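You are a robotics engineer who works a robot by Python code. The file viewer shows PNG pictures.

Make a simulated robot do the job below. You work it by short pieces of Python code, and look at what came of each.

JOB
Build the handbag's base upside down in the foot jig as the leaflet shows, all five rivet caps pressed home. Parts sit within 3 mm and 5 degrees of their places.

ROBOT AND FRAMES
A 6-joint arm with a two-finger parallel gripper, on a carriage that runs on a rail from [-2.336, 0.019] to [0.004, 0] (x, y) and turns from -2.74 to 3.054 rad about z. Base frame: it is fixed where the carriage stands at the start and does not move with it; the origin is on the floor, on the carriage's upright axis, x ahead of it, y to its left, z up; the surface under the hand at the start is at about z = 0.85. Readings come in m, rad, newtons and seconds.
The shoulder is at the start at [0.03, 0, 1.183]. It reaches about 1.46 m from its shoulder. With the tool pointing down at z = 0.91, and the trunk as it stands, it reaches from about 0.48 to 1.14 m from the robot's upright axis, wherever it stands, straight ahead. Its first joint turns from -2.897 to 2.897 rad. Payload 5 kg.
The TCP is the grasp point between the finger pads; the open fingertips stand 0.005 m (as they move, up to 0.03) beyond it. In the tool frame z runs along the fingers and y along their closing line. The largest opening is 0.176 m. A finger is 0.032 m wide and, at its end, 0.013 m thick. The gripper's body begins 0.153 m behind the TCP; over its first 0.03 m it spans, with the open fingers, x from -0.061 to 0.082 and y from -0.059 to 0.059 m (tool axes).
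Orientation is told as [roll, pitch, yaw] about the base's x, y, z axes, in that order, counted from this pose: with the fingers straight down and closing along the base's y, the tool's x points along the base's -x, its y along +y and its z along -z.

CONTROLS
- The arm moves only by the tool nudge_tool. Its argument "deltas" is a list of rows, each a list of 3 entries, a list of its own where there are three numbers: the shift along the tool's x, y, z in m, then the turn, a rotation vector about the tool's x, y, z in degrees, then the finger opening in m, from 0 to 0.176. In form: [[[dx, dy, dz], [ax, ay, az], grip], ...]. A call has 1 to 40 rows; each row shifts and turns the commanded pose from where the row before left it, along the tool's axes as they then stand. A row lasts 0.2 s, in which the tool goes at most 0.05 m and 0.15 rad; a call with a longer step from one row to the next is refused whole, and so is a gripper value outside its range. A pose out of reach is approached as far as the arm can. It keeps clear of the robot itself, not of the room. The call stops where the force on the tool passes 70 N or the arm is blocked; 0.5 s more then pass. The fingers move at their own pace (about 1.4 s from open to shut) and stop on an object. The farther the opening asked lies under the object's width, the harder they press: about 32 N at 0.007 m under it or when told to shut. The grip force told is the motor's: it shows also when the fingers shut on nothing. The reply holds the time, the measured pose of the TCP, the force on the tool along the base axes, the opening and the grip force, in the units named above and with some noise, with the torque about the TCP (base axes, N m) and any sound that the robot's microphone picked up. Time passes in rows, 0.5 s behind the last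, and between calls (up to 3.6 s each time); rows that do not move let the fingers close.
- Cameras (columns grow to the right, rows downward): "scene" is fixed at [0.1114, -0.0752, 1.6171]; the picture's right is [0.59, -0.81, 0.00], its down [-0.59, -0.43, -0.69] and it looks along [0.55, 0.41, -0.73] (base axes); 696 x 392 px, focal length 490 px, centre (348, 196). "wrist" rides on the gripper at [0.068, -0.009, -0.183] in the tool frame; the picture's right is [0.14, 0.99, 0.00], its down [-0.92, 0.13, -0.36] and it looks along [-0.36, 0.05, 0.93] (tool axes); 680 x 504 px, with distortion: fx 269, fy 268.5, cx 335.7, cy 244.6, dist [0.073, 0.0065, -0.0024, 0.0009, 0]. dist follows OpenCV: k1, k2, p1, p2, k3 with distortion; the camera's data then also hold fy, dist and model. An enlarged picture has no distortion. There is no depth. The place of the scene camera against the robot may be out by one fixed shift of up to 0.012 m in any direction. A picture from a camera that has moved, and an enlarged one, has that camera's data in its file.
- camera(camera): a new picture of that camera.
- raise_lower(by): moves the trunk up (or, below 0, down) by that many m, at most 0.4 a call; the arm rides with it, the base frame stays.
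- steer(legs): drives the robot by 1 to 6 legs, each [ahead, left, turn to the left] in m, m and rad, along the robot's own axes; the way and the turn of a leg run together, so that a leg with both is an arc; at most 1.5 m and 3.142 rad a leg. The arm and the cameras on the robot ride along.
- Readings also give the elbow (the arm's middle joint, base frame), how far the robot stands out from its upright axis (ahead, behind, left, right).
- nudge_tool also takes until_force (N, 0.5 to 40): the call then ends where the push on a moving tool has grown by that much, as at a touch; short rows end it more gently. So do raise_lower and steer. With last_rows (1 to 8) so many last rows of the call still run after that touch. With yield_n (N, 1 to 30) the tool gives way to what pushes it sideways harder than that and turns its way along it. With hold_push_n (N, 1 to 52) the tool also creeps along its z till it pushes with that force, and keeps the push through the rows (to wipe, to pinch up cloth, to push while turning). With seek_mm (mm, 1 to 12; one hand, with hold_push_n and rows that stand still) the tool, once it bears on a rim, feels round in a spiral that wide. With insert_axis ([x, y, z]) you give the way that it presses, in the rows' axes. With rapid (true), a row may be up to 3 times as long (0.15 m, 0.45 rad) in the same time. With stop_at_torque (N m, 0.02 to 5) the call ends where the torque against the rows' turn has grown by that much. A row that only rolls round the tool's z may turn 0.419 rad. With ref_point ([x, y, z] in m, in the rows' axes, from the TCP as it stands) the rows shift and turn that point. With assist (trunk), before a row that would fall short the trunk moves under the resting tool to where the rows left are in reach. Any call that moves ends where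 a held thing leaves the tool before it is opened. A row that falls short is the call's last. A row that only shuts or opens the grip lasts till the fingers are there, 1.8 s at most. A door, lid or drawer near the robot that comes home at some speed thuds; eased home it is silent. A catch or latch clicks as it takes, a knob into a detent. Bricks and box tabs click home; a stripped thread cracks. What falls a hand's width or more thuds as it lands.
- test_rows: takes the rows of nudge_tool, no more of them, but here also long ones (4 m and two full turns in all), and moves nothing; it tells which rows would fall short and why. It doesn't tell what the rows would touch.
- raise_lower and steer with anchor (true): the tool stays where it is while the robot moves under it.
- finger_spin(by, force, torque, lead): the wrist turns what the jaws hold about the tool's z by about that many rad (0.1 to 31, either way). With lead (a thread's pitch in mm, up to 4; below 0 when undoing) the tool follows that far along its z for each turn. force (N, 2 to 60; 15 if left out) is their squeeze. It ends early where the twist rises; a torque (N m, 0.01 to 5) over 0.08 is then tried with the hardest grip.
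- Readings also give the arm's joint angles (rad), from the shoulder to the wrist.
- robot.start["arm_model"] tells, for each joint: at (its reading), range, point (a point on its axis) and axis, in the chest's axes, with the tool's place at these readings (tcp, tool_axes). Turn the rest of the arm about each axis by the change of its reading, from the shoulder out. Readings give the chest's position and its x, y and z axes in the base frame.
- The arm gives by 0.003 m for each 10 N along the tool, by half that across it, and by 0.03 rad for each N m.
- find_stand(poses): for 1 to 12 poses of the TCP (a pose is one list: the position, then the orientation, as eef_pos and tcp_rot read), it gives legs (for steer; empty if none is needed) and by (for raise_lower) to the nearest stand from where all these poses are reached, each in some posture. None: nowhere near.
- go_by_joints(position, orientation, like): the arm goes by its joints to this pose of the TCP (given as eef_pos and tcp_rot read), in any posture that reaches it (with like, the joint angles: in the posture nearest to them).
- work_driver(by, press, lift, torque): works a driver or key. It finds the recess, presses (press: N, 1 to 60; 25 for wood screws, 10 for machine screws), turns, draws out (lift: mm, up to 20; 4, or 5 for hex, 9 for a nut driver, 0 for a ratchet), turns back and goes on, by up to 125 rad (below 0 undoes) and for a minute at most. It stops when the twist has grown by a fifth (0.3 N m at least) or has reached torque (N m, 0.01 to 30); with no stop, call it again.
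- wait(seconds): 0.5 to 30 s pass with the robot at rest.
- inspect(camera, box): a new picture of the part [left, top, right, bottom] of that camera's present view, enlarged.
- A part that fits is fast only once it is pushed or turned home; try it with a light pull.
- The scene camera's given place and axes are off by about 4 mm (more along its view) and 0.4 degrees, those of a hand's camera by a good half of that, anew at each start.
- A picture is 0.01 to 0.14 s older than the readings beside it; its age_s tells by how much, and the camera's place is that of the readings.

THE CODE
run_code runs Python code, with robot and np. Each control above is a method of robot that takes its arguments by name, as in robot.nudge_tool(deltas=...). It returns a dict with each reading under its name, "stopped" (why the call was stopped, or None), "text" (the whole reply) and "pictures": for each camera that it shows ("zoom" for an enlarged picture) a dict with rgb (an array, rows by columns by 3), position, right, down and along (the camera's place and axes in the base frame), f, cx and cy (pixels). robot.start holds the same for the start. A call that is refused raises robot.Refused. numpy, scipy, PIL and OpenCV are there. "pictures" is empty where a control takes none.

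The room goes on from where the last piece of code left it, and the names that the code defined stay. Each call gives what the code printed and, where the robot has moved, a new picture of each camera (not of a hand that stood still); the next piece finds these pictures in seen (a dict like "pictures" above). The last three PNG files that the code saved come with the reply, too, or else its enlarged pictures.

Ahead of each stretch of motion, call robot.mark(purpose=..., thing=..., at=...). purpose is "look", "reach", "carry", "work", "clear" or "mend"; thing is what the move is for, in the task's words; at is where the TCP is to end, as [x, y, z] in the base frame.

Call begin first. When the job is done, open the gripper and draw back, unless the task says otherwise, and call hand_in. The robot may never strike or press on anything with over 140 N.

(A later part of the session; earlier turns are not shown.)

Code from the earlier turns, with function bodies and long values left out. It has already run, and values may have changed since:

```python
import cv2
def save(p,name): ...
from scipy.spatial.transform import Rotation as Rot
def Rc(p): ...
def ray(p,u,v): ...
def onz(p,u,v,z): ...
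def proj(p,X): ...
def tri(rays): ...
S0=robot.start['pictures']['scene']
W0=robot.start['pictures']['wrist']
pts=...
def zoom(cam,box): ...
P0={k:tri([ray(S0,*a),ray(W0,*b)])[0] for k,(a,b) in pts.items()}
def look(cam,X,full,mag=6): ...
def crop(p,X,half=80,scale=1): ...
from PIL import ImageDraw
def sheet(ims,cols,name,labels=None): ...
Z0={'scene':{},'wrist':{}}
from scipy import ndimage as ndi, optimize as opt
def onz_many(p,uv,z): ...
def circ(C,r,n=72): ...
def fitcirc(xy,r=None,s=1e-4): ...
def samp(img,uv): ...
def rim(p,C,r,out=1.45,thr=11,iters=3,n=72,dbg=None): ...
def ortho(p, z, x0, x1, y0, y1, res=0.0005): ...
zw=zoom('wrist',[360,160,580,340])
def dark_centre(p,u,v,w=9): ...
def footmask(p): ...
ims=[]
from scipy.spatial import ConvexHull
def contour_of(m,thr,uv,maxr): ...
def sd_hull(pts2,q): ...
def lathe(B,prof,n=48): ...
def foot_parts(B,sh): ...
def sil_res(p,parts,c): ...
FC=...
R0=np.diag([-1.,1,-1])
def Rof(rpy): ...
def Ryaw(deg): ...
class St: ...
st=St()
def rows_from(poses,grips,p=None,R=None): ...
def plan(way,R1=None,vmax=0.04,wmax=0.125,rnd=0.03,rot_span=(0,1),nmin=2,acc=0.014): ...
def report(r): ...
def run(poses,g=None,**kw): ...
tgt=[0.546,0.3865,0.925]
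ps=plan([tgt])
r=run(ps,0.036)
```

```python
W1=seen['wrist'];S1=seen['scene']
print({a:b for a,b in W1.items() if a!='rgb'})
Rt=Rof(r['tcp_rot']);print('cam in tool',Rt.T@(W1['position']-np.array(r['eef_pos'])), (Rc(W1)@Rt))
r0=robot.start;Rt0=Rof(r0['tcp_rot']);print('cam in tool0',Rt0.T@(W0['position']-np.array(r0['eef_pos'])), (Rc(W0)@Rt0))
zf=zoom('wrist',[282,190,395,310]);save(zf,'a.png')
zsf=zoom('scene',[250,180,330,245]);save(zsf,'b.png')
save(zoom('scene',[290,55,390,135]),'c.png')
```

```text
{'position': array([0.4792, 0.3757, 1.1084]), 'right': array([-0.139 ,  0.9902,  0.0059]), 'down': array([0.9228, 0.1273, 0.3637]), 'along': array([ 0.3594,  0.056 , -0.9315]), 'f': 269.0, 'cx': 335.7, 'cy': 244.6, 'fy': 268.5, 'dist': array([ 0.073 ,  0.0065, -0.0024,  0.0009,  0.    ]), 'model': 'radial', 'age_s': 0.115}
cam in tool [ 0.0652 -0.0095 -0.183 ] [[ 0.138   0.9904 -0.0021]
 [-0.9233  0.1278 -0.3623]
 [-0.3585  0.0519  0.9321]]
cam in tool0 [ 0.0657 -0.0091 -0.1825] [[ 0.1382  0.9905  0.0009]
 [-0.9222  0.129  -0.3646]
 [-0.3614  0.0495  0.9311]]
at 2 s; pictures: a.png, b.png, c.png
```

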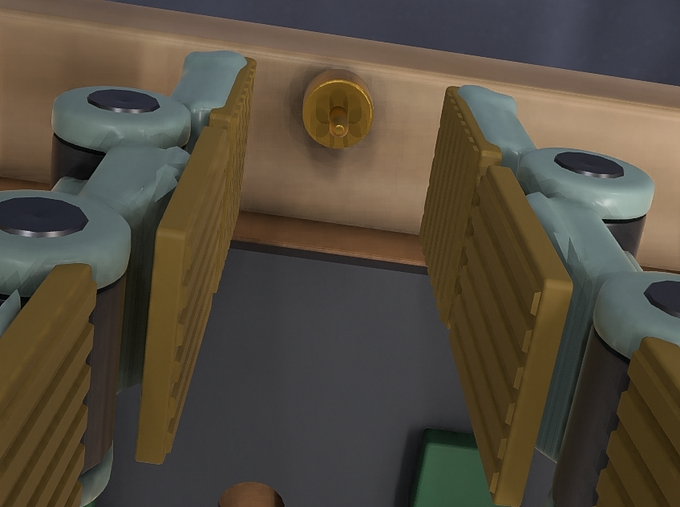

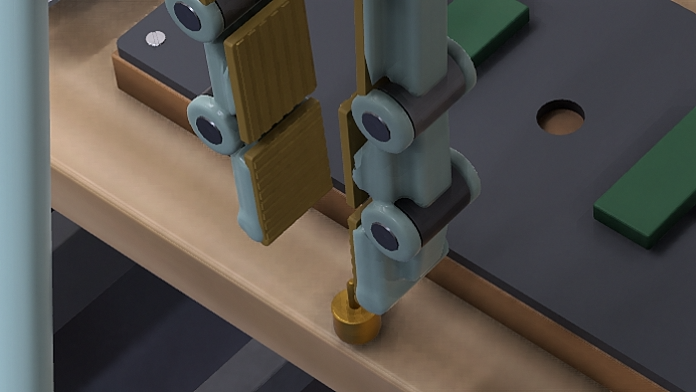

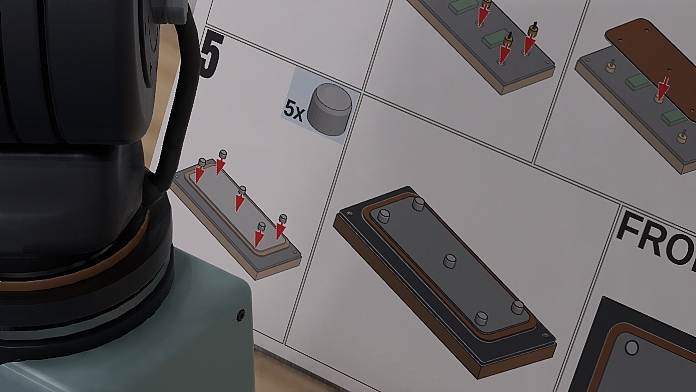

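```python
OBS=[]  # (view id, camera data of zoom, name, uv)
def cd(p): return {a:b for a,b in p.items() if a!='rgb'}
RAD={'h':0.0085,'s':0.0035,'L':0.0026,'B':0.0026,'r':0.0085}
def obs_round(vid,cam,k,p,X=None,show=None):
    X=P0[k] if X is None else X;r_=RAD[k[0]]
    C,r,res,U=rim(p,X,r_,out=1.5 if r_>0.005 else 2.3)
    ok=res<0.08e-3 and abs(r/r_-1)<0.15 and len(U)>40
    print(vid,k,C,round(r*1e3,2),round(res*1e3,3),len(U),'' if ok else 'REJ')
    if ok: OBS.append((vid,cam,cd(p),k,proj(p,C)))
    return ok
P0['scr2']=onz(S0,397,213.5,0.860); P0['scr3']=onz(S0,389,268,0.852)
for i,x in enumerate([0.599,0.641,0.683,0.725,0.767]): P0['r%d'%i]=np.array([x,0.1625-0.0006*i,0.852])
P0['B4']=np.array([0.586,0.7905,0.86]);P0['B3']=np.array([0.6555,0.7895,0.86]);P0['B0']=np.array([0.620,0.6875,0.86]);P0['B2']=np.array([0.584,0.5855,0.86]);P0['B1']=np.array([0.654,0.5845,0.86])
ims=[];lab=[]
for k in ['h0','h4','scr','scr3','r1','r2','r3','B0','B1','B2']:
    p=look('wrist',P0[k],W1);ims.append(crop(p,P0[k],100)[0]);lab.append(k)
    try: obs_round(1,'wrist',k,p)
    except Exception as e: print(k,e)
for k in ['h0','h1','h2','h3','h4','scr']:
    obs_round(0,'wrist',k,Z0['wrist'][k]);obs_round('s','scene',k,Z0['scene'][k])
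for k in ['B0','B1','B2','B3','B4','L0','L1','L2']:
    try: obs_round(0,'wrist',k,zw)
    except Exception as e: print(k,e)
sheet(ims,5,'a.png',lab)
pf2=look('wrist',[0.546,0.3865,0.851],W1);save(pf2,'b.png')
print(zf['f'])
```

```text
1 h0 [0.6549 0.3816 0.8599] 8.8 0.026 72 
1 h4 [0.6173 0.2779 0.8617] 8.74 0.026 72 
1 scr [0.5945 0.5248 0.8634] 3.75 0.141 72 REJ
1 scr3 [0.5852 0.1794 0.852 ] 8.68 0.144 33 REJ
1 r1 [0.6487 0.1585 0.852 ] 9.25 0.026 72 
1 r2 [0.6921 0.1582 0.852 ] 9.23 0.03 72 
1 r3 [0.7354 0.1578 0.852 ] 9.22 0.031 72 
B0 too many indices for array: array is 1-dimensional, but 2 were indexed
B1 too many indices for array: array is 1-dimensional, but 2 were indexed
B2 too many indices for array: array is 1-dimensional, but 2 were indexed
0 h0 [0.6481 0.3798 0.8599] 8.61 0.025 72 
s h0 [0.6489 0.3798 0.8599] 8.45 0.034 72 
0 h1 [0.6841 0.4817 0.8596] 8.6 0.027 72 
s h1 [0.6849 0.4802 0.8596] 8.44 0.033 72 
0 h2 [0.614  0.4824 0.8624] 8.55 0.022 72 
s h2 [0.6148 0.4796 0.8624] 8.42 0.045 72 
0 h3 [0.6819 0.2768 0.8595] 8.62 0.027 59 
s h3 [0.6817 0.2785 0.8595] 8.44 0.042 72 
0 h4 [0.6118 0.2784 0.8617] 8.58 0.026 72 
s h4 [0.612  0.2788 0.8617] 8.44 0.029 72 
0 scr [0.59   0.5213 0.8634] 3.45 0.027 72 
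s scr [0.5912 0.5181 0.8634] 3.46 0.047 72 
0 B0 [0.6202 0.688  0.86  ] 2.7 0.033 72 
0 B1 [0.6541 0.585  0.86  ] 2.66 0.024 72 
0 B2 [0.5844 0.5858 0.86  ] 2.77 0.023 72 
0 B3 [0.656 0.79  0.86 ] 2.76 0.035 72 
0 B4 [0.5863 0.7908 0.86  ] 2.78 0.039 72 
0 L0 [0.7565 0.6897 0.8548] 2.68 0.037 72 
0 L1 [0.7898 0.5849 0.8564] 2.69 0.023 72 
0 L2 [0.7189 0.5852 0.8579] 2.66 0.022 72 
1138.0
at 2 s; pictures: a.png, b.png
```

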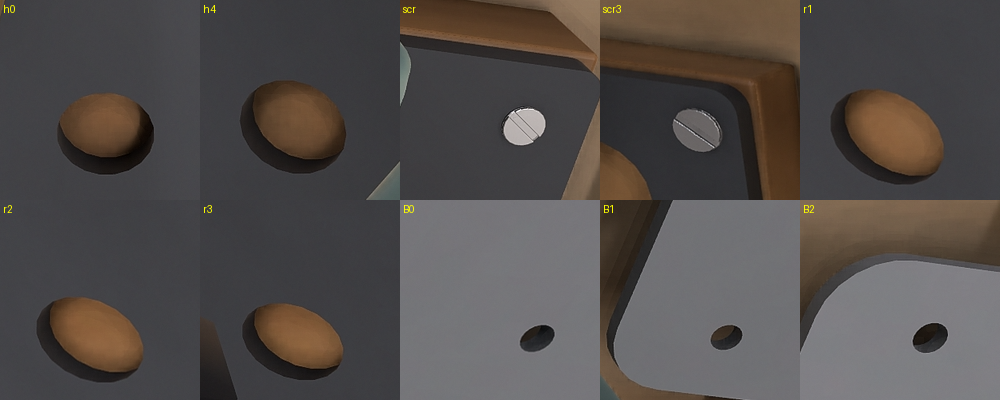

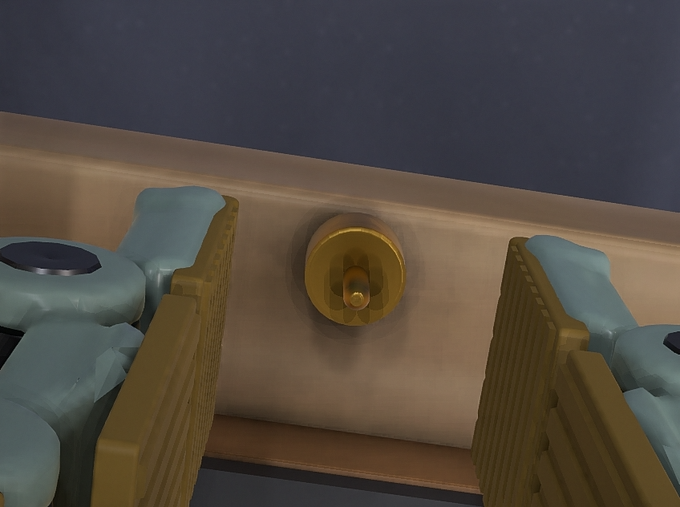

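```python
def getobs(k,cam='wrist'): return [ray(p,*uv) for v,c,p,n,uv in OBS if n==k and c==cam]
for k in ['h0','h4']: print(k,tri(getobs(k)))
for k,z in (('scr',0.872),('B0',0.872),('B1',0.872),('B2',0.872)):
    o,d=getobs(k)[0];X=o+d*(z-o[2])/d[2];P0[k]=X
    p=look('wrist',X,W1);obs_round(1,'wrist',k,p);print(tri(getobs(k)))
```

```text
h0 (array([0.6442, 0.3816, 0.8747]), [np.float64(0.00044318915990705345), np.float64(0.0004431891599071069)])
h4 (array([0.6088, 0.284 , 0.8768]), [np.float64(0.00013449857583071662), np.float64(0.0001344985758306528)])
1 scr [0.5904 0.5196 0.872 ] 3.62 0.125 72 REJ
(array([0.5312, 0.4534, 1.2525]), [np.float64(4.97902657766573e-17)])
1 B0 [0.6197 0.6825 0.872 ] 2.75 0.008 72 
(array([0.6177, 0.6797, 0.8743]), [np.float64(0.0006530924842379317), np.float64(0.0006530924842378258)])
1 B1 [0.6528 0.5819 0.872 ] 2.75 0.009 72 
(array([0.6504, 0.58  , 0.8747]), [np.float64(0.0006424946107874632), np.float64(0.0006424946107875883)])
1 B2 [0.5848 0.5828 0.872 ] 2.75 0.011 72 
(array([0.583 , 0.5807, 0.8747]), [np.float64(0.0006989138844162377), np.float64(0.0006989138844159082)])
at 2 s; pictures: 070_zoom.png, 071_zoom.png, 072_zoom.png
```

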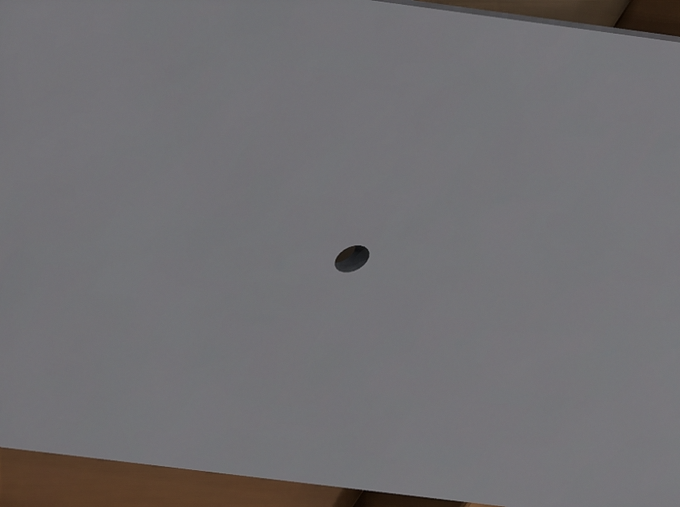

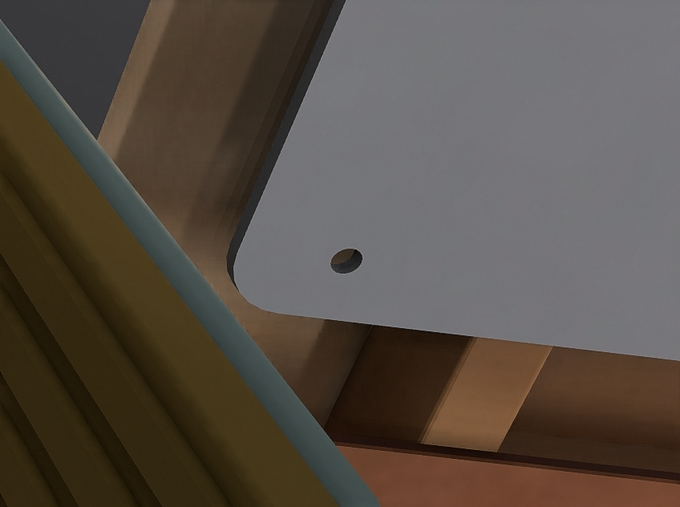

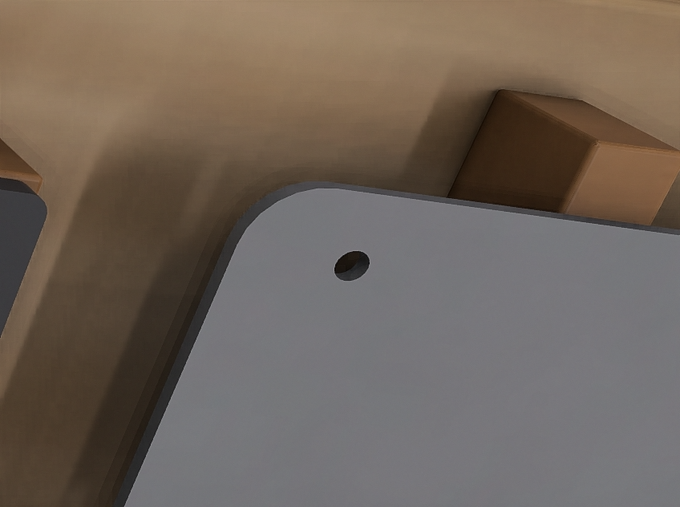

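```python
CAL={'wrist':np.zeros(6),'scene':np.zeros(6)};VN={}
def corr(p,cam,e=None,vn=None):
    e=CAL[cam] if e is None else e
    if vn is not None: e=e+vn
    R=Rc(p);U,_,Vt=np.linalg.svd(R);R=U@Vt
    q=dict(p);q['position']=np.array(p['position'])+R.T@e[3:];R2=Rot.from_rotvec(e[:3]).as_matrix()@R
    q['right'],q['down'],q['along']=R2;return q
def group(k): return {'h':'jig','B':'board','L':'leath','r':'rack'}.get(k[0]) if k[1].isdigit() else None
def bundle(verbose=True):
    names=sorted({n for v,c,p,n,uv in OBS});gs=sorted({group(n) for n in names if group(n)});views=sorted({v for v,c,p,n,uv in OBS if c=='wrist'})
    x0=np.r_[CAL['wrist'],CAL['scene'],np.ravel([P0[n] for n in names]),[np.mean([P0[n][2] for n in names if group(n)==g]) for g in gs],np.zeros(6*len(views))]
    N=len(names);ix={n:i for i,n in enumerate(names)}
    def un(x): return x[:6],x[6:12],x[12:12+3*N].reshape(N,3),dict(zip(gs,x[12+3*N:12+3*N+len(gs)])),dict(zip(views,x[12+3*N+len(gs):].reshape(-1,6)))
    def res(x):
        ew,es,X,Z,V=un(x);o=[]
        for v,c,p,n,uv in OBS:
            q=corr(p,c,ew if c=='wrist' else es,V[v] if c=='wrist' else None);o.append((proj(q,X[ix[n]])-uv)/0.6)
        o+= [ew[:3]/0.004,ew[3:]/0.0025,es[:3]/0.007,es[3:]/0.009]
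        o.append([(X[ix[n],2]-Z[group(n)])/0.00005 for n in names if group(n)])
        o.append([(X[ix[n],2]-P0[n][2])/0.05 for n in names])
        for v in views: o+=[V[v][:3]/0.0003,V[v][3:]/0.0001]
        return np.concatenate(o)
    o=opt.least_squares(res,x0,x_scale=1e-3,loss='soft_l1',f_scale=2);ew,es,X,Z,V=un(o.x)
    CAL['wrist'],CAL['scene']=ew.copy(),es.copy();VN.update(V)
    for n in names: P0[n]=X[ix[n]].copy()
    sd=np.sqrt(np.diag(np.linalg.inv(o.jac.T@o.jac)))
    if verbose:
        print('wrist',ew*1e3,'sd',sd[:6]*1e3);print('scene',es*1e3);print(Z)
        rr=o.fun[:2*len(OBS)].reshape(-1,2)*0.6;print('rms px',np.sqrt((rr**2).mean()),'max',np.abs(rr).max(),OBS[int(np.abs(rr).max(1).argmax())][0::3])
        for v in views: print(v,V[v]*1e3)
        for n in names: print(n,P0[n],end='; ')
        print()
    return Z
for k in ['r1','r2','r3']:
    obs_round('s','scene',k,look('scene',P0[k],S1))
ZZ=bundle()
```

```text
s r1 [0.6418 0.1624 0.852 ] 8.93 0.03 72 
s r2 [0.6839 0.1616 0.852 ] 8.93 0.028 72 
s r3 [0.7259 0.1609 0.852 ] 8.93 0.034 72 
wrist [ 5.3321  0.8654  2.9854 -0.424  -0.5125  0.3795] sd [1.5423 2.0467 2.775  2.4327 2.4401 2.3969]
scene [-2.4939  0.3242  8.1648 -2.5792 -6.1929  3.6865]
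{'board': np.float64(0.8742115022073118), 'jig': np.float64(0.873281746336242), 'leath': np.float64(0.8563827322142014), 'rack': np.float64(0.8633231314908125)}
rms px 0.08828001067072885 max 0.28703718275164647 (0, 'h0')
0 [ 0.0803  0.0859  0.0628 -0.0238  0.0202  0.0024]
1 [-0.0548 -0.0809 -0.0469  0.0231 -0.021  -0.0018]
B0 [0.6185 0.6791 0.8742]; B1 [0.6518 0.5799 0.8742]; B2 [0.5843 0.5802 0.8742]; B3 [0.653  0.778  0.8742]; B4 [0.5855 0.7783 0.8742]; L0 [0.7575 0.6886 0.8564]; L1 [0.7922 0.5848 0.8564]; L2 [0.7216 0.5853 0.8564]; h0 [0.6467 0.381  0.8733]; h1 [0.6814 0.48   0.8733]; h2 [0.6138 0.4806 0.8733]; h3 [0.6797 0.2813 0.8733]; h4 [0.6121 0.282  0.8733]; r1 [0.6431 0.1673 0.8633]; r2 [0.6849 0.1669 0.8633]; r3 [0.7267 0.1665 0.8633]; scr [0.5903 0.5186 0.8739];
at 2 s; pictures: 073_zoom.png, 074_zoom.png, 075_zoom.png
```

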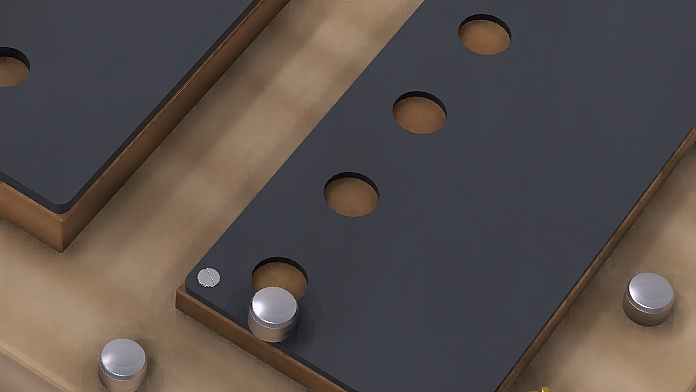

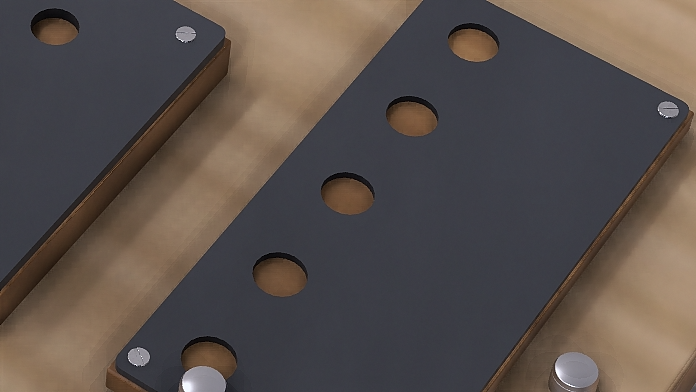

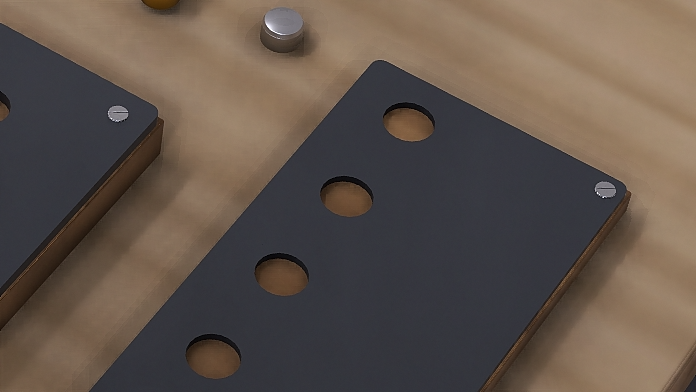

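```python
cw=lambda p:corr(p,'wrist');cs=lambda p:corr(p,'scene')
FC['w1','f2']=contour_of(footmask(pf2),0.55,np.array([355,275]),90)
FB={}
for k in ['f1','f2','f3','f4','f5']:
    V=[(cs(Z0['scene'][k]),FC['scene',k]),(cw(Z0['wrist'][k]),FC['wrist',k])]
    if k=='f4': V=V[1:]
    if k=='f2': V.append((cw(pf2),FC['w1','f2']))
    X=tri([ray(cs(S0),*pts[k][0]),ray(cw(W0),*pts[k][1])])[0]
    o=opt.least_squares(lambda q:np.concatenate([sil_res(p,foot_parts(q[:3],q[3:]),c) for p,c in V]+[[(q[2]-0.85)/0.005 if k!='f4' else (q[2]-0.8505)/1e-5]]),[*X[:2],0.85,0.0076,0.0127,0.0019,0.012],loss='soft_l1',f_scale=0.5,x_scale=1e-3)
    print(k,o.x[:3],o.x[3:]*1e3,np.median(np.abs(o.fun)).round(2));FB[k]=o.x[:3]
# hand pose from the camera's data
MT=np.array([0.0655,-0.0093,-0.1828]);MR=Rot.from_matrix(np.array([Rc(W0)@Rt0,Rc(W1)@Rt])).mean().as_matrix()
def hand(p):
    U,_,Vt=np.linalg.svd(Rc(p));R=(U@Vt).T@MR;return np.array(p['position'])-R@MT,R
hp,hR=hand(W1);print(hp)
X,e=tri([ray(cw(pf2),512,238),ray(cs(zsf),266,244)]);print('tip corner',hR.T@(X-hp),e)
for uv in ((239,199),(512,238)):
    o,d=ray(cw(pf2),*uv);o=hR.T@(o-hp);d=hR.T@d
    print([o+d*(z-o[2])/d[2] for z in (0.015,0.02,0.025,0.03)])
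save(zoom('scene',[270,195,310,240]),'a.png');save(zoom('wrist',[330,195,400,265]),'b.png');save(zoom('wrist',[280,195,350,265]),'c.png')
```

```text
f1 [0.7782 0.2717 0.8512] [ 7.5547 12.809   1.8263 11.6573] 0.4
f2 [0.5472 0.3881 0.854 ] [ 7.682   9.8345  1.6294 11.4067] 0.95
f3 [0.6069 0.0793 0.8523] [ 7.6681 11.7189  1.8224 11.8439] 0.54
f4 [0.5659 0.1138 0.8505] [ 7.7057 12.7748  1.8618 11.8969] 0.61
f5 [0.5497 0.078  0.8514] [ 7.5324 12.7969  1.8758 11.5804] 0.48
[0.5446 0.386  0.9256]
tip corner [0.0157 0.02   0.0273] [np.float64(0.0002289801746017319), np.float64(0.0002289801746019266)]
[array([ 0.0186, -0.0161,  0.015 ]), array([ 0.0174, -0.0162,  0.02  ]), array([ 0.0162, -0.0164,  0.025 ]), array([ 0.015 , -0.0166,  0.03  ])]
[array([0.0185, 0.0181, 0.015 ]), array([0.0173, 0.0189, 0.02  ]), array([0.0161, 0.0196, 0.025 ]), array([0.0149, 0.0203, 0.03  ])]
at 2 s; pictures: a.png, b.png, c.png
```

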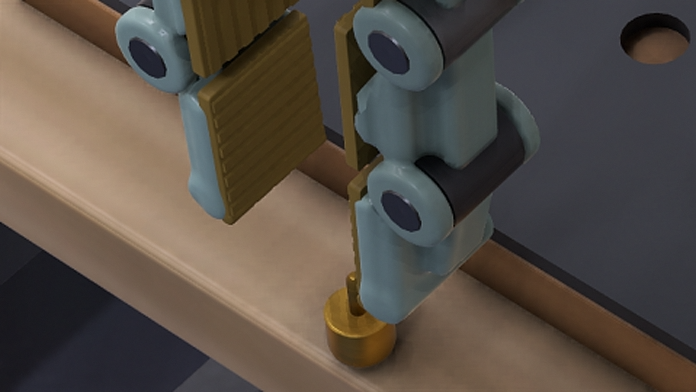

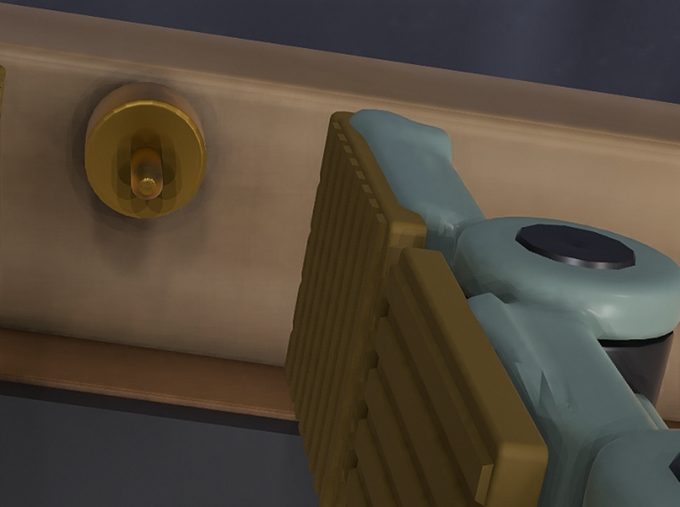

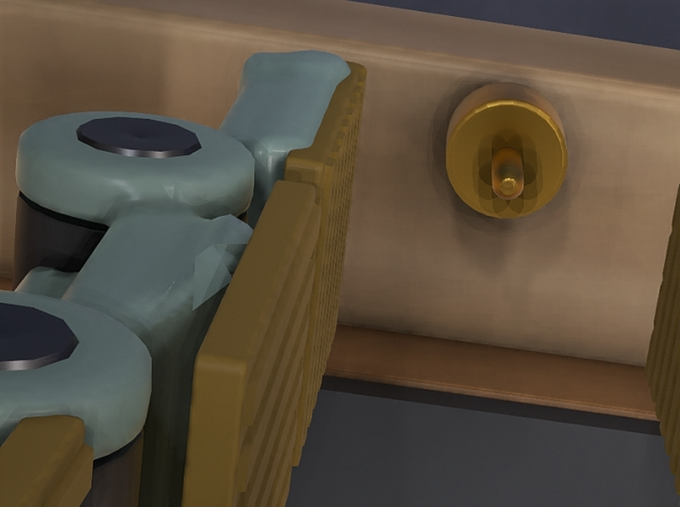

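```python
FING=[(cd(pf2),(239,199),(512,238),0.0365)]
def fing_pts(p,uvs,z,e=None):
    hp,hR=hand(p);q=corr(p,'wrist',e);out=[]
    for uv in uvs:
        o,d=ray(q,*uv);o=hR.T@(o-hp);d=hR.T@d;out.append(o+d*(z-o[2])/d[2])
    return np.array(out)
def bundle(verbose=True):
    names=sorted({n for v,c,p,n,uv in OBS});gs=sorted({group(n) for n in names if group(n)});views=sorted({v for v,c,p,n,uv in OBS if c=='wrist'})
    x0=np.r_[CAL['wrist'],CAL['scene'],np.ravel([P0[n] for n in names]),[np.mean([P0[n][2] for n in names if group(n)==g]) for g in gs],np.zeros(6*len(views)),0.027]
    N=len(names);ix={n:i for i,n in enumerate(names)}
    def un(x): return x[:6],x[6:12],x[12:12+3*N].reshape(N,3),dict(zip(gs,x[12+3*N:12+3*N+len(gs)])),dict(zip(views,x[12+3*N+len(gs):-1].reshape(-1,6)))
    def res(x):
        ew,es,X,Z,V=un(x);o=[];C={}
        for v,c,p,n,uv in OBS:
            if v not in C: C[v]=corr(p,c,ew if c=='wrist' else es,V[v] if c=='wrist' else None)
            q=dict(C[v]);q.update(f=p['f'],cx=p['cx'],cy=p['cy']);o.append((proj(q,X[ix[n]])-uv)/0.6)
        o+= [ew[:3]/0.004,ew[3:]/0.0025,es[:3]/0.007,es[3:]/0.009]
        o.append([(X[ix[n],2]-Z[group(n)])/0.00005 for n in names if group(n)])
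        o.append([(X[ix[n],2]-P0[n][2])/0.05 for n in names])
        for v in views: o+=[V[v][:3]/0.0003,V[v][3:]/0.0001]
        for p,a,b,g in FING:
            F=fing_pts(p,(a,b),x[-1],ew);o.append([F[:,1].mean()/0.0003,(F[:,0].mean()-0.0157)/0.0005,(F[1,1]-F[0,1]-g)/0.0005])
        hp,hR=hand(pf2);o.append((proj(corr(zsf,'scene',es),hp+hR@np.array([0.0157,0.01825,x[-1]]))-[266,244])/2)
        return np.concatenate(o)
    o=opt.least_squares(res,x0,x_scale=1e-3,loss='soft_l1',f_scale=2);ew,es,X,Z,V=un(o.x)
    CAL['wrist'],CAL['scene']=ew.copy(),es.copy();VN.update(V);CAL['tip']=o.x[-1]
    for n in names: P0[n]=X[ix[n]].copy()
    sd=np.sqrt(np.diag(np.linalg.inv(o.jac.T@o.jac)))
    if verbose:
        print('wrist',ew*1e3,'sd',sd[:6]*1e3);print('scene',es*1e3,'tip',o.x[-1]);print({k:round(float(v),4) for k,v in Z.items()})
        rr=o.fun[:2*len(OBS)].reshape(-1,2)*0.6;print('rms px',np.sqrt((rr**2).mean()),'max',np.abs(rr).max(),OBS[int(np.abs(rr).max(1).argmax())][0::3])
        print('view noise max',np.abs([V[v] for v in views]).max(0)*1e3)
        for n in names: print(n,P0[n],end='; ')
        print()
    return Z
ZZ=bundle()
SH=[0.0076,0.0128,0.00185,0.0117]
def fit_foot(V,X,z=None):
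    if z is None: o=opt.least_squares(lambda q:np.concatenate([sil_res(p,foot_parts(q,SH),c) for p,c in V]),X,loss='cauchy',f_scale=0.7,x_scale=1e-3);return o.x,np.median(np.abs(o.fun))
    o=opt.least_squares(lambda q:np.concatenate([sil_res(p,foot_parts([*q,z],SH),c) for p,c in V]),X[:2],loss='cauchy',f_scale=0.7,x_scale=1e-3);return np.r_[o.x,z],np.median(np.abs(o.fun))
for k in ['f1','f2','f3','f5']:
    V=[(cs(Z0['scene'][k]),FC['scene',k]),(cw(Z0['wrist'][k]),FC['wrist',k])]
    if k=='f2': V.append((cw(pf2),FC['w1','f2']))
    FB[k],e=fit_foot(V,FB[k]);print(k,FB[k],e)
def overlay(p,parts,c=None,X=None,half=90,scale=2):
    X=np.vstack(parts).mean(0) if X is None else X
    im,(u0,v0)=crop(p,X,half,scale);d=ImageDraw.Draw(im)
    for q in parts:
        uv=proj(p,q);h=uv[ConvexHull(uv).vertices];h=(h-[u0,v0]+0.5)*scale-0.5;d.line([tuple(x) for x in np.r_[h,h[:1]]],fill=(0,255,0))
    if c is not None:
        for x in (c-[u0,v0]+0.5)*scale-0.5: d.point(tuple(x),fill=(255,0,255))
    return im
sheet([overlay(p,foot_parts(FB['f2'],SH),c) for p,c in [(cs(Z0['scene']['f2']),FC['scene','f2']),(cw(Z0['wrist']['f2']),FC['wrist','f2']),(cw(pf2),FC['w1','f2'])]],3,'a.png')
```

```text
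wrist [ 5.4706  1.1433  2.7292 -2.0662 -0.6904 -0.0194] sd [1.5056 1.9986 2.7134 0.4771 1.0665 2.236 ]
scene [-2.5713  0.2795  7.9875 -1.2112 -5.5443  2.8158] tip 0.02706117043645335
{'board': 0.8745, 'jig': 0.8736, 'leath': 0.8564, 'rack': 0.8637}
rms px 0.09213180467059998 max 0.28272220485490607 (0, 'h0')
view noise max [0.0853 0.0816 0.0641 0.0233 0.0213 0.0044]
B0 [0.6186 0.6773 0.8745]; B1 [0.6519 0.5781 0.8745]; B2 [0.5843 0.5785 0.8745]; B3 [0.6531 0.7762 0.8745]; B4 [0.5856 0.7765 0.8745]; L0 [0.7578 0.6869 0.8564]; L1 [0.7925 0.5831 0.8564]; L2 [0.7218 0.5836 0.8564]; h0 [0.6467 0.3792 0.8736]; h1 [0.6814 0.4782 0.8736]; h2 [0.6138 0.4789 0.8736]; h3 [0.6797 0.2795 0.8736]; h4 [0.6121 0.2802 0.8736]; r1 [0.643  0.1656 0.8637]; r2 [0.6848 0.1651 0.8637]; r3 [0.7266 0.1647 0.8637]; scr [0.5903 0.5169 0.8742]; 
f1 [0.7781 0.2699 0.8516] 0.41758060684023235
f2 [0.5471 0.3863 0.8519] 1.0229412249449155
f3 [0.6068 0.0776 0.8519] 0.6360767786478618
f5 [0.5495 0.0763 0.8518] 0.5451999685220414
at 2 s; pictures: a.png
```

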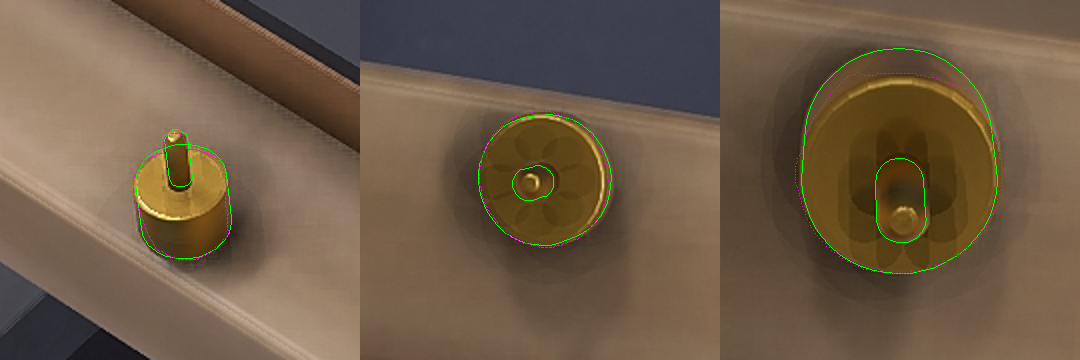

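```python
ZT=0.8517;TIP=0.0271
def now(): return hand(st.last['pictures']['wrist'])
def off():  # command minus true pose
    return st.p-now()[0]
def grip(g,n=1): return run([(st.p,st.R)]*n,g)
tg=np.r_[FB['f2'][:2],ZT+0.0065+TIP]
robot.mark(purpose='reach',thing='foot',at=list(tg))
print('off',off())
r=run(plan([tg+off()]),0.028);print('hand',now()[0],Rot.from_matrix(now()[1]@R0).as_euler('xyz'))
if not r['stopped'] and np.linalg.norm(now()[0]-tg)<0.002:
    r=grip(0.010);print('hand',now()[0])
W=st.last['pictures']['wrist']
p=look('wrist',FB['f2']+[0,0,0.012],W);save(p,'a.png')
save(zoom('scene',[262,205,322,250]),'b.png')
```

```text
Traceback (most recent call last):
  File "code17", line 9, in <module>
    print('off',off())
                ~~~^^
  File "code17", line 5, in off
    return st.p-now()[0]
                ~~~^^
  File "code17", line 3, in now
    def now(): return hand(st.last['pictures']['wrist'])
                           ~~~~~~~~~~~~~~~~~~~^^^^^^^^^
KeyError: 'wrist'
at 2 s; pictures: none, as the robot has not moved
```

```python
def wcam():
    st.W=robot.camera(camera='wrist')['pictures']['wrist'];return st.W
def now(): return hand(wcam())
def show_hand():
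    p,R=now();print('   hand',p,Rot.from_matrix(R@R0).as_euler('xyz'));return p,R
robot.mark(purpose='reach',thing='foot',at=[float(x) for x in tg])
o_=off();print('off',o_)
r=run(plan([tg+o_]),0.028);hp,hR=show_hand()
if not r['stopped'] and np.linalg.norm(hp-tg)<0.002:
    r=grip(0.010);show_hand()
p=look('wrist',FB['f2']+[0,0,0.012],st.W);save(p,'a.png')
save(zoom('scene',[262,205,322,250]),'b.png')
```

```text
off [ 0.0014  0.0005 -0.0006]
t 3.4 pos [0.5491 0.3853 0.883 ] rot [0.004, 0.001, 0.001] cmd [0.5485 0.3868 0.8847] F [-0.6, 0.3, -0.4] T [0.02, -0.04, -0.02] gap 0.0277 gf 0.0 stop None
   hand [0.5479 0.3863 0.885 ] [ 0.0048 -0.0001  0.001 ]
t 4.8 pos [0.5493 0.3856 0.8827] rot [0.004, -0.001, 0.001] cmd [0.5485 0.3868 0.8847] F [0.3, -0.3, -0.3] T [0.02, -0.02, 0.01] gap 0.0162 gf 18.5 stop None
    ['mean force: [-0.2, -0.03, 0.08]']
   hand [0.5481 0.3865 0.8847] [ 0.0049 -0.0003  0.001 ]
at 5 s; pictures: scene, wrist, a.png, b.png
```

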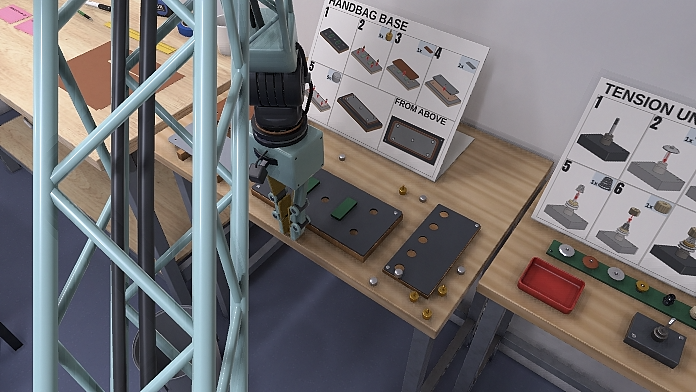

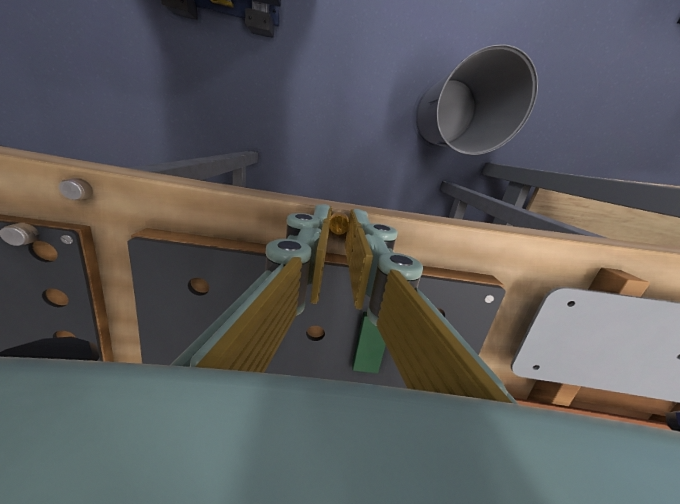

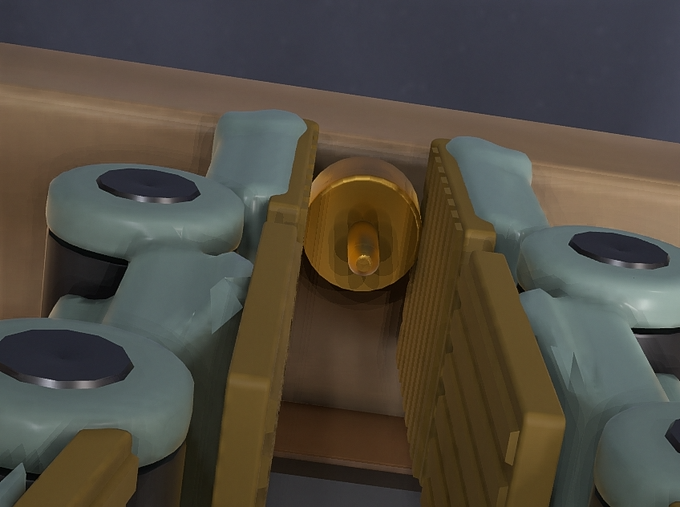

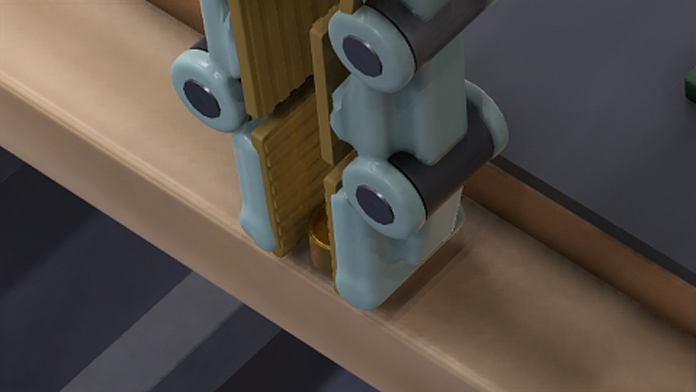

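```python
def add_view(vid,names,W=None,name='m.png',cam='wrist'):
    W=st.W if W is None else W;ims=[];lab=[]
    for k in names:
        q=corr(W,cam);u,v=proj(q,P0[k]);H_,W_=W['rgb'].shape[:2]
        if not(15<u<W_-15 and 15<v<H_-15): continue
        p=look(cam,P0[k],q);pc=corr(p,cam);r_=RAD[k[0]]
        try: C,r,res,U=rim(pc,P0[k],r_,out=1.4 if r_>0.005 else 2.0)
        except Exception as e: print(k,'fail');continue
        ok=res<0.06e-3 and abs(r/r_-1)<0.12 and len(U)>45
        print(vid,k,'d',(C-P0[k])[:2]*1e3,'r',round(r*1e3,2),round(res*1e3,3),len(U),'' if ok else 'REJ')
        if ok: OBS.append((vid,cam,cd(p),k,proj(pc,C)))
        ims.append(overlay(pc,[circ(C,r)],U,half=75,scale=1));lab.append(k)
    if ims and name: sheet(ims,6,name,lab)
RAD.update(h=0.0083,r=0.0088,B=0.0027,L=0.0027)
P0['r0']=np.array([0.6012,0.166,0.8637])
pg=p
add_view(2,['h0','h4','scr','B0','B1','B2','r1','r2'])
ZZ=bundle()
```

```text
2 h0 d [-1.9437  0.4701] r 8.35 0.027 72 
2 h4 d [-1.7865  0.68  ] r 8.36 0.026 72 
2 scr d [-2.2033 -0.5685] r 3.72 0.09 72 REJ
2 B1 d [-1.9259  0.2075] r 2.73 0.008 72 
2 B2 d [-1.8727  0.0936] r 2.73 0.008 72 
2 r1 d [-1.7482  0.7369] r 8.87 0.022 72 
r2 fail
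wrist [ 1.2273 -1.1528  2.0312 -2.6546  0.0901  0.1433] sd [1.4624 1.8971 2.7889 0.4573 1.066  2.235 ]
scene [-3.766   5.5599  6.65    3.3908 -3.0591  4.9218] tip 0.028387926644404354
{'board': 0.874, 'jig': 0.8725, 'leath': 0.8564, 'rack': 0.8625}
rms px 0.18420746660453763 max 0.4503149180997639 (0, 'h4')
view noise max [0.5255 0.4009 0.1675 0.2025 0.6837 0.12  ]
B0 [0.6177 0.678  0.874 ]; B1 [0.6508 0.5784 0.874 ]; B2 [0.5833 0.579  0.874 ]; B3 [0.6522 0.777  0.874 ]; B4 [0.5847 0.7776 0.874 ]; L0 [0.7563 0.687  0.8564]; L1 [0.7908 0.5832 0.8564]; L2 [0.7204 0.5837 0.8564]; h0 [0.6458 0.3794 0.8725]; h1 [0.6805 0.4786 0.8725]; h2 [0.613  0.4792 0.8725]; h3 [0.6787 0.2797 0.8725]; h4 [0.6112 0.2803 0.8725]; r1 [0.642  0.1657 0.8625]; r2 [0.6836 0.1655 0.8625]; r3 [0.7252 0.1652 0.8625]; scr [0.5895 0.5173 0.8732];
at 5 s; pictures: m.png
```

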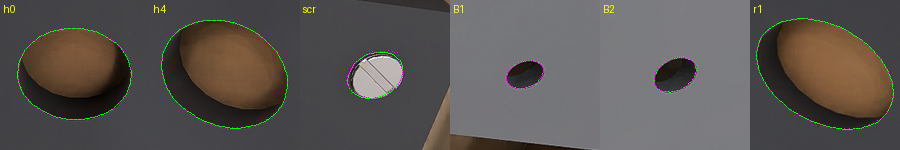

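```python
SP,SR=0.001,0.001
def bundle(verbose=True):
    names=sorted({n for v,c,p,n,uv in OBS});gs=sorted({group(n) for n in names if group(n)});views=sorted({v for v,c,p,n,uv in OBS if c=='wrist'})
    x0=np.r_[CAL['wrist'],CAL['scene'],np.ravel([P0[n] for n in names]),[np.mean([P0[n][2] for n in names if group(n)==g]) for g in gs],np.ravel([VN.get(v,np.zeros(6)) for v in views]),0.027]
    N=len(names);ix={n:i for i,n in enumerate(names)}
    byv={}
    for v,c,p,n,uv in OBS: byv.setdefault((v,c),[]).append((p,ix[n],uv))
    pack=[(v,c,L[0][0],np.array([i for p,i,uv in L]),np.array([[(uv[0]-p['cx'])/p['f'],(uv[1]-p['cy'])/p['f']] for p,i,uv in L]),np.array([min(p['f'],1630) for p,i,uv in L])) for (v,c),L in byv.items()]
    lab=[(v,names[i]) for v,c,p,I,xy,f in pack for i in I]
    def un(x): return x[:6],x[6:12],x[12:12+3*N].reshape(N,3),dict(zip(gs,x[12+3*N:12+3*N+len(gs)])),dict(zip(views,x[12+3*N+len(gs):-1].reshape(-1,6)))
    def res(x):
        ew,es,X,Z,V=un(x);o=[]
        for v,c,p,I,xy,f in pack:
            q=corr(p,c,ew if c=='wrist' else es,V[v] if c=='wrist' else None);cc=(X[I]-q['position'])@Rc(q).T
            o.append(((cc[:,:2]/cc[:,2:]-xy)*f[:,None]/0.3).ravel())
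        o+= [ew[:3]/0.004,ew[3:]/0.0025,es[:3]/0.007,es[3:]/0.009]
        o.append([(X[ix[n],2]-Z[group(n)])/0.00003 for n in names if group(n)])
        o.append([(X[ix[n],2]-P0[n][2])/0.05 for n in names])
        for v in views: o+=[V[v][:3]/SR,V[v][3:]/SP]
        for p,a,b,g in FING:
            F=fing_pts(p,(a,b),x[-1],ew);o.append([F[:,1].mean()/0.0003,(F[:,0].mean()-0.0157)/0.0005,(F[1,1]-F[0,1]-g)/0.0005])
        hp,hR=vhand(pf2,V[1],ew);o.append((proj(corr(zsf,'scene',es),hp+hR@np.array([0.0157,0.01825,x[-1]]))-[266,244])/2)
        return np.concatenate(o)
    o=opt.least_squares(res,x0,x_scale=1e-3,loss='soft_l1',f_scale=2);ew,es,X,Z,V=un(o.x)
    CAL['wrist'],CAL['scene']=ew.copy(),es.copy();VN.update({k:v.copy() for k,v in V.items()});CAL['tip']=o.x[-1]
    for n in names: P0[n]=X[ix[n]].copy()
    sd=np.sqrt(np.diag(np.linalg.inv(o.jac.T@o.jac)))
    if verbose:
        print('wrist',ew*1e3,'sd',sd[:6]*1e3);print('scene',es*1e3,'tip',o.x[-1]);print({k:round(float(v),4) for k,v in Z.items()})
        rr=o.fun[:2*len(lab)].reshape(-1,2)*0.3;print('rms px',np.sqrt((rr**2).mean()),'max',np.abs(rr).max(),lab[int(np.abs(rr).max(1).argmax())])
        for v,c,p,I,xy,f in pack:
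            if c=='wrist':
                a,A=vhand(p,V[v]);b,B=hand(p);print('  view',v,'vis',a,'vis-given mm',(a-b)*1e3,'mrad',Rot.from_matrix(A@B.T).as_rotvec()*1e3)
        for n in names: print(n,P0[n],end='; ')
        print()
    return Z
def vhand(p,vn,ew=None):
    ew=CAL['wrist'] if ew is None else ew
    a=corr(p,'wrist',ew);b=corr(p,'wrist',ew,vn);hp,hR=hand(p);D=Rc(b).T@Rc(a)
    return b['position']+D@(hp-a['position']),D@hR
ZZ=bundle()
```

```text
wrist [ 2.3834  0.4738 -1.0016 -2.2975 -0.3664 -0.0747] sd [2.117  2.1472 3.2023 0.5247 1.0736 2.2315]
scene [-3.2039  0.7663  4.6861 -0.9883 -3.2542  2.0059] tip 0.028192980566678554
{'board': 0.8741, 'jig': 0.8722, 'leath': 0.8564, 'rack': 0.8623}
rms px 0.029243338041122283 max 0.08995408364573215 (0, 'h0')
  view 1 vis [0.5437 0.3863 0.9255] vis-given mm [-0.9203  0.3101 -0.1473] mrad [-0.0956 -0.145  -0.2095]
  view 0 vis [0.59   0.4542 1.1157] vis-given mm [ 0.2442 -0.1558  0.0546] mrad [-0.0603 -0.0633  0.5712]
  view 2 vis [0.5488 0.3863 0.8847] vis-given mm [ 0.6235 -0.1785  0.0756] mrad [ 0.2302  0.0732 -0.4053]
B0 [0.6185 0.6778 0.8741]; B1 [0.6513 0.5781 0.8741]; B2 [0.5838 0.5789 0.8741]; B3 [0.6533 0.7768 0.8741]; B4 [0.5858 0.7774 0.8741]; L0 [0.7574 0.6866 0.8564]; L1 [0.7916 0.5826 0.8564]; L2 [0.7211 0.5833 0.8564]; h0 [0.6459 0.3791 0.8722]; h1 [0.681  0.4782 0.8722]; h2 [0.6133 0.4791 0.8722]; h3 [0.6786 0.2791 0.8722]; h4 [0.6109 0.2799 0.8722]; r1 [0.6413 0.1649 0.8623]; r2 [0.6831 0.1645 0.8623]; r3 [0.7249 0.164  0.8623]; scr [0.5898 0.5172 0.873 ];
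at 5 s; pictures: none, as the robot has not moved
```

```python
def cv_(p,v): return corr(p,'wrist',None,VN[v])
for k in ['f1','f2','f3','f5']:
    V=[(cs(Z0['scene'][k]),FC['scene',k]),(cv_(Z0['wrist'][k],0),FC['wrist',k])]
    if k=='f2': V.append((cv_(pf2,1),FC['w1','f2']))
    FB[k],e=fit_foot(V,FB[k]);print(k,FB[k],e)
ZT=np.mean([FB[k][2] for k in ['f1','f3','f5']]);TIP=CAL['tip'];print(ZT,TIP)
def edge_fit(p,C,r,angs,span=0.0012,iters=3,sig=1.0):
    "fit a level circle of radius r to the strongest edges at these angles"
    img=ndi.gaussian_filter(p['rgb'].astype(float),(sig,sig,0));C=np.array(C,float)
    for it in range(iters):
        rs=r+np.linspace(-span,span,61);X=C+np.stack([rs[None]*np.cos(angs)[:,None],rs[None]*np.sin(angs)[:,None],0*rs[None]*angs[:,None]],-1)
        uv=proj(p,X.reshape(-1,3)).reshape(len(angs),-1,2);col=samp(img,uv)
        g=np.linalg.norm(np.gradient(col,axis=1),axis=2);j=g[:,2:-2].argmax(1)+2;E=X[np.arange(len(angs)),j]
        c,_,res=fitcirc(E[:,:2],r);C[:2]=c;span*=0.7
    return C,res,proj(p,E)
q=cv_(pg,2);hp,hR=vhand(pg,VN[2])
C,res,U=edge_fit(q,np.r_[FB['f2'][:2],ZT+SH[1]],SH[0],np.radians(np.arange(-70,71,4)))
B=C-[0,0,SH[1]];print(B,res,'in tool',hR.T@(B-hp));INH=hR.T@(B-hp)
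overlay(q,foot_parts(B,SH),U,half=100,scale=3).save('a.png')
print(fing_pts(pg,[(318,121),(432,140)],TIP))
```

```text
f1 [0.7771 0.2692 0.8501] 0.496430916869798
f2 [0.5461 0.3864 0.8507] 1.0195837876744065
f3 [0.6051 0.0769 0.8503] 0.5178997413715365
f5 [0.5477 0.0758 0.8505] 0.4658412284197766
0.8503025741045817 0.028192980566678554
[0.5522 0.386  0.8503] 0.00019597416356438623 in tool [-0.0035 -0.0005  0.0344]
[[ 0.0156 -0.0077  0.0282]
 [ 0.0152  0.0076  0.0282]]
at 5 s; pictures: a.png
```

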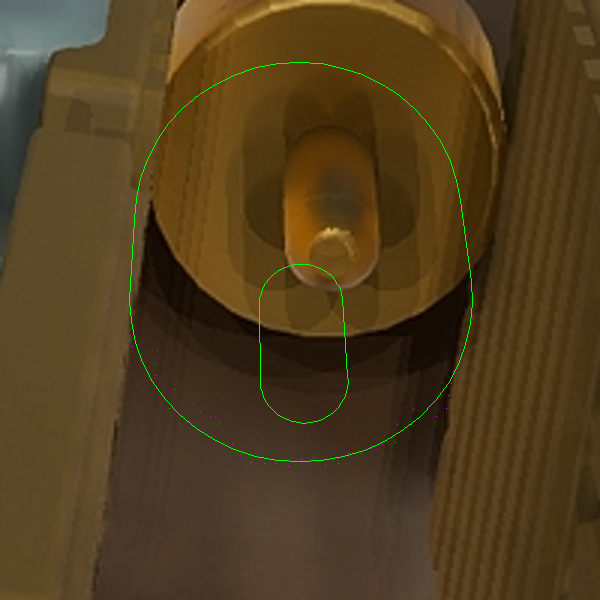

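```python
def edge_fit(p,C,r,angs,span=0.0012,iters=3,sig=1.0):
    img=ndi.gaussian_filter(p['rgb'].astype(float),(sig,sig,0));C=np.array(C,float)
    for it in range(iters):
        rs=r+np.linspace(-span,span,61);X=C+np.stack([rs[None]*np.cos(angs)[:,None],rs[None]*np.sin(angs)[:,None],0*rs[None]*angs[:,None]],-1)
        uv=proj(p,X.reshape(-1,3)).reshape(len(angs),-1,2);col=samp(img,uv)
        g=np.linalg.norm(np.gradient(col,axis=1),axis=2);j=g[:,2:-2].argmax(1)+2;E=X[np.arange(len(angs)),j]
        o=opt.least_squares(lambda c:np.linalg.norm(E[:,:2]-c,axis=1)-r,C[:2],loss='cauchy',f_scale=1e-4,x_scale=1e-3);C[:2]=o.x;span*=0.7
    return C,np.median(np.abs(o.fun)),proj(p,E)
C,res,U=edge_fit(q,np.r_[FB['f2'][:2],ZT+SH[1]],SH[0],np.radians(np.arange(-70,71,4)))
B=C-[0,0,SH[1]];print(B,res,'in tool',hR.T@(B-hp));INH=hR.T@(B-hp)
overlay(q,foot_parts(B,SH),U,half=100,scale=3).save('a.png')
```

```text
[0.5461 0.3863 0.8503] 5.467815149416081e-05 in tool [ 0.0026 -0.0002  0.0344]
at 5 s; pictures: a.png
```

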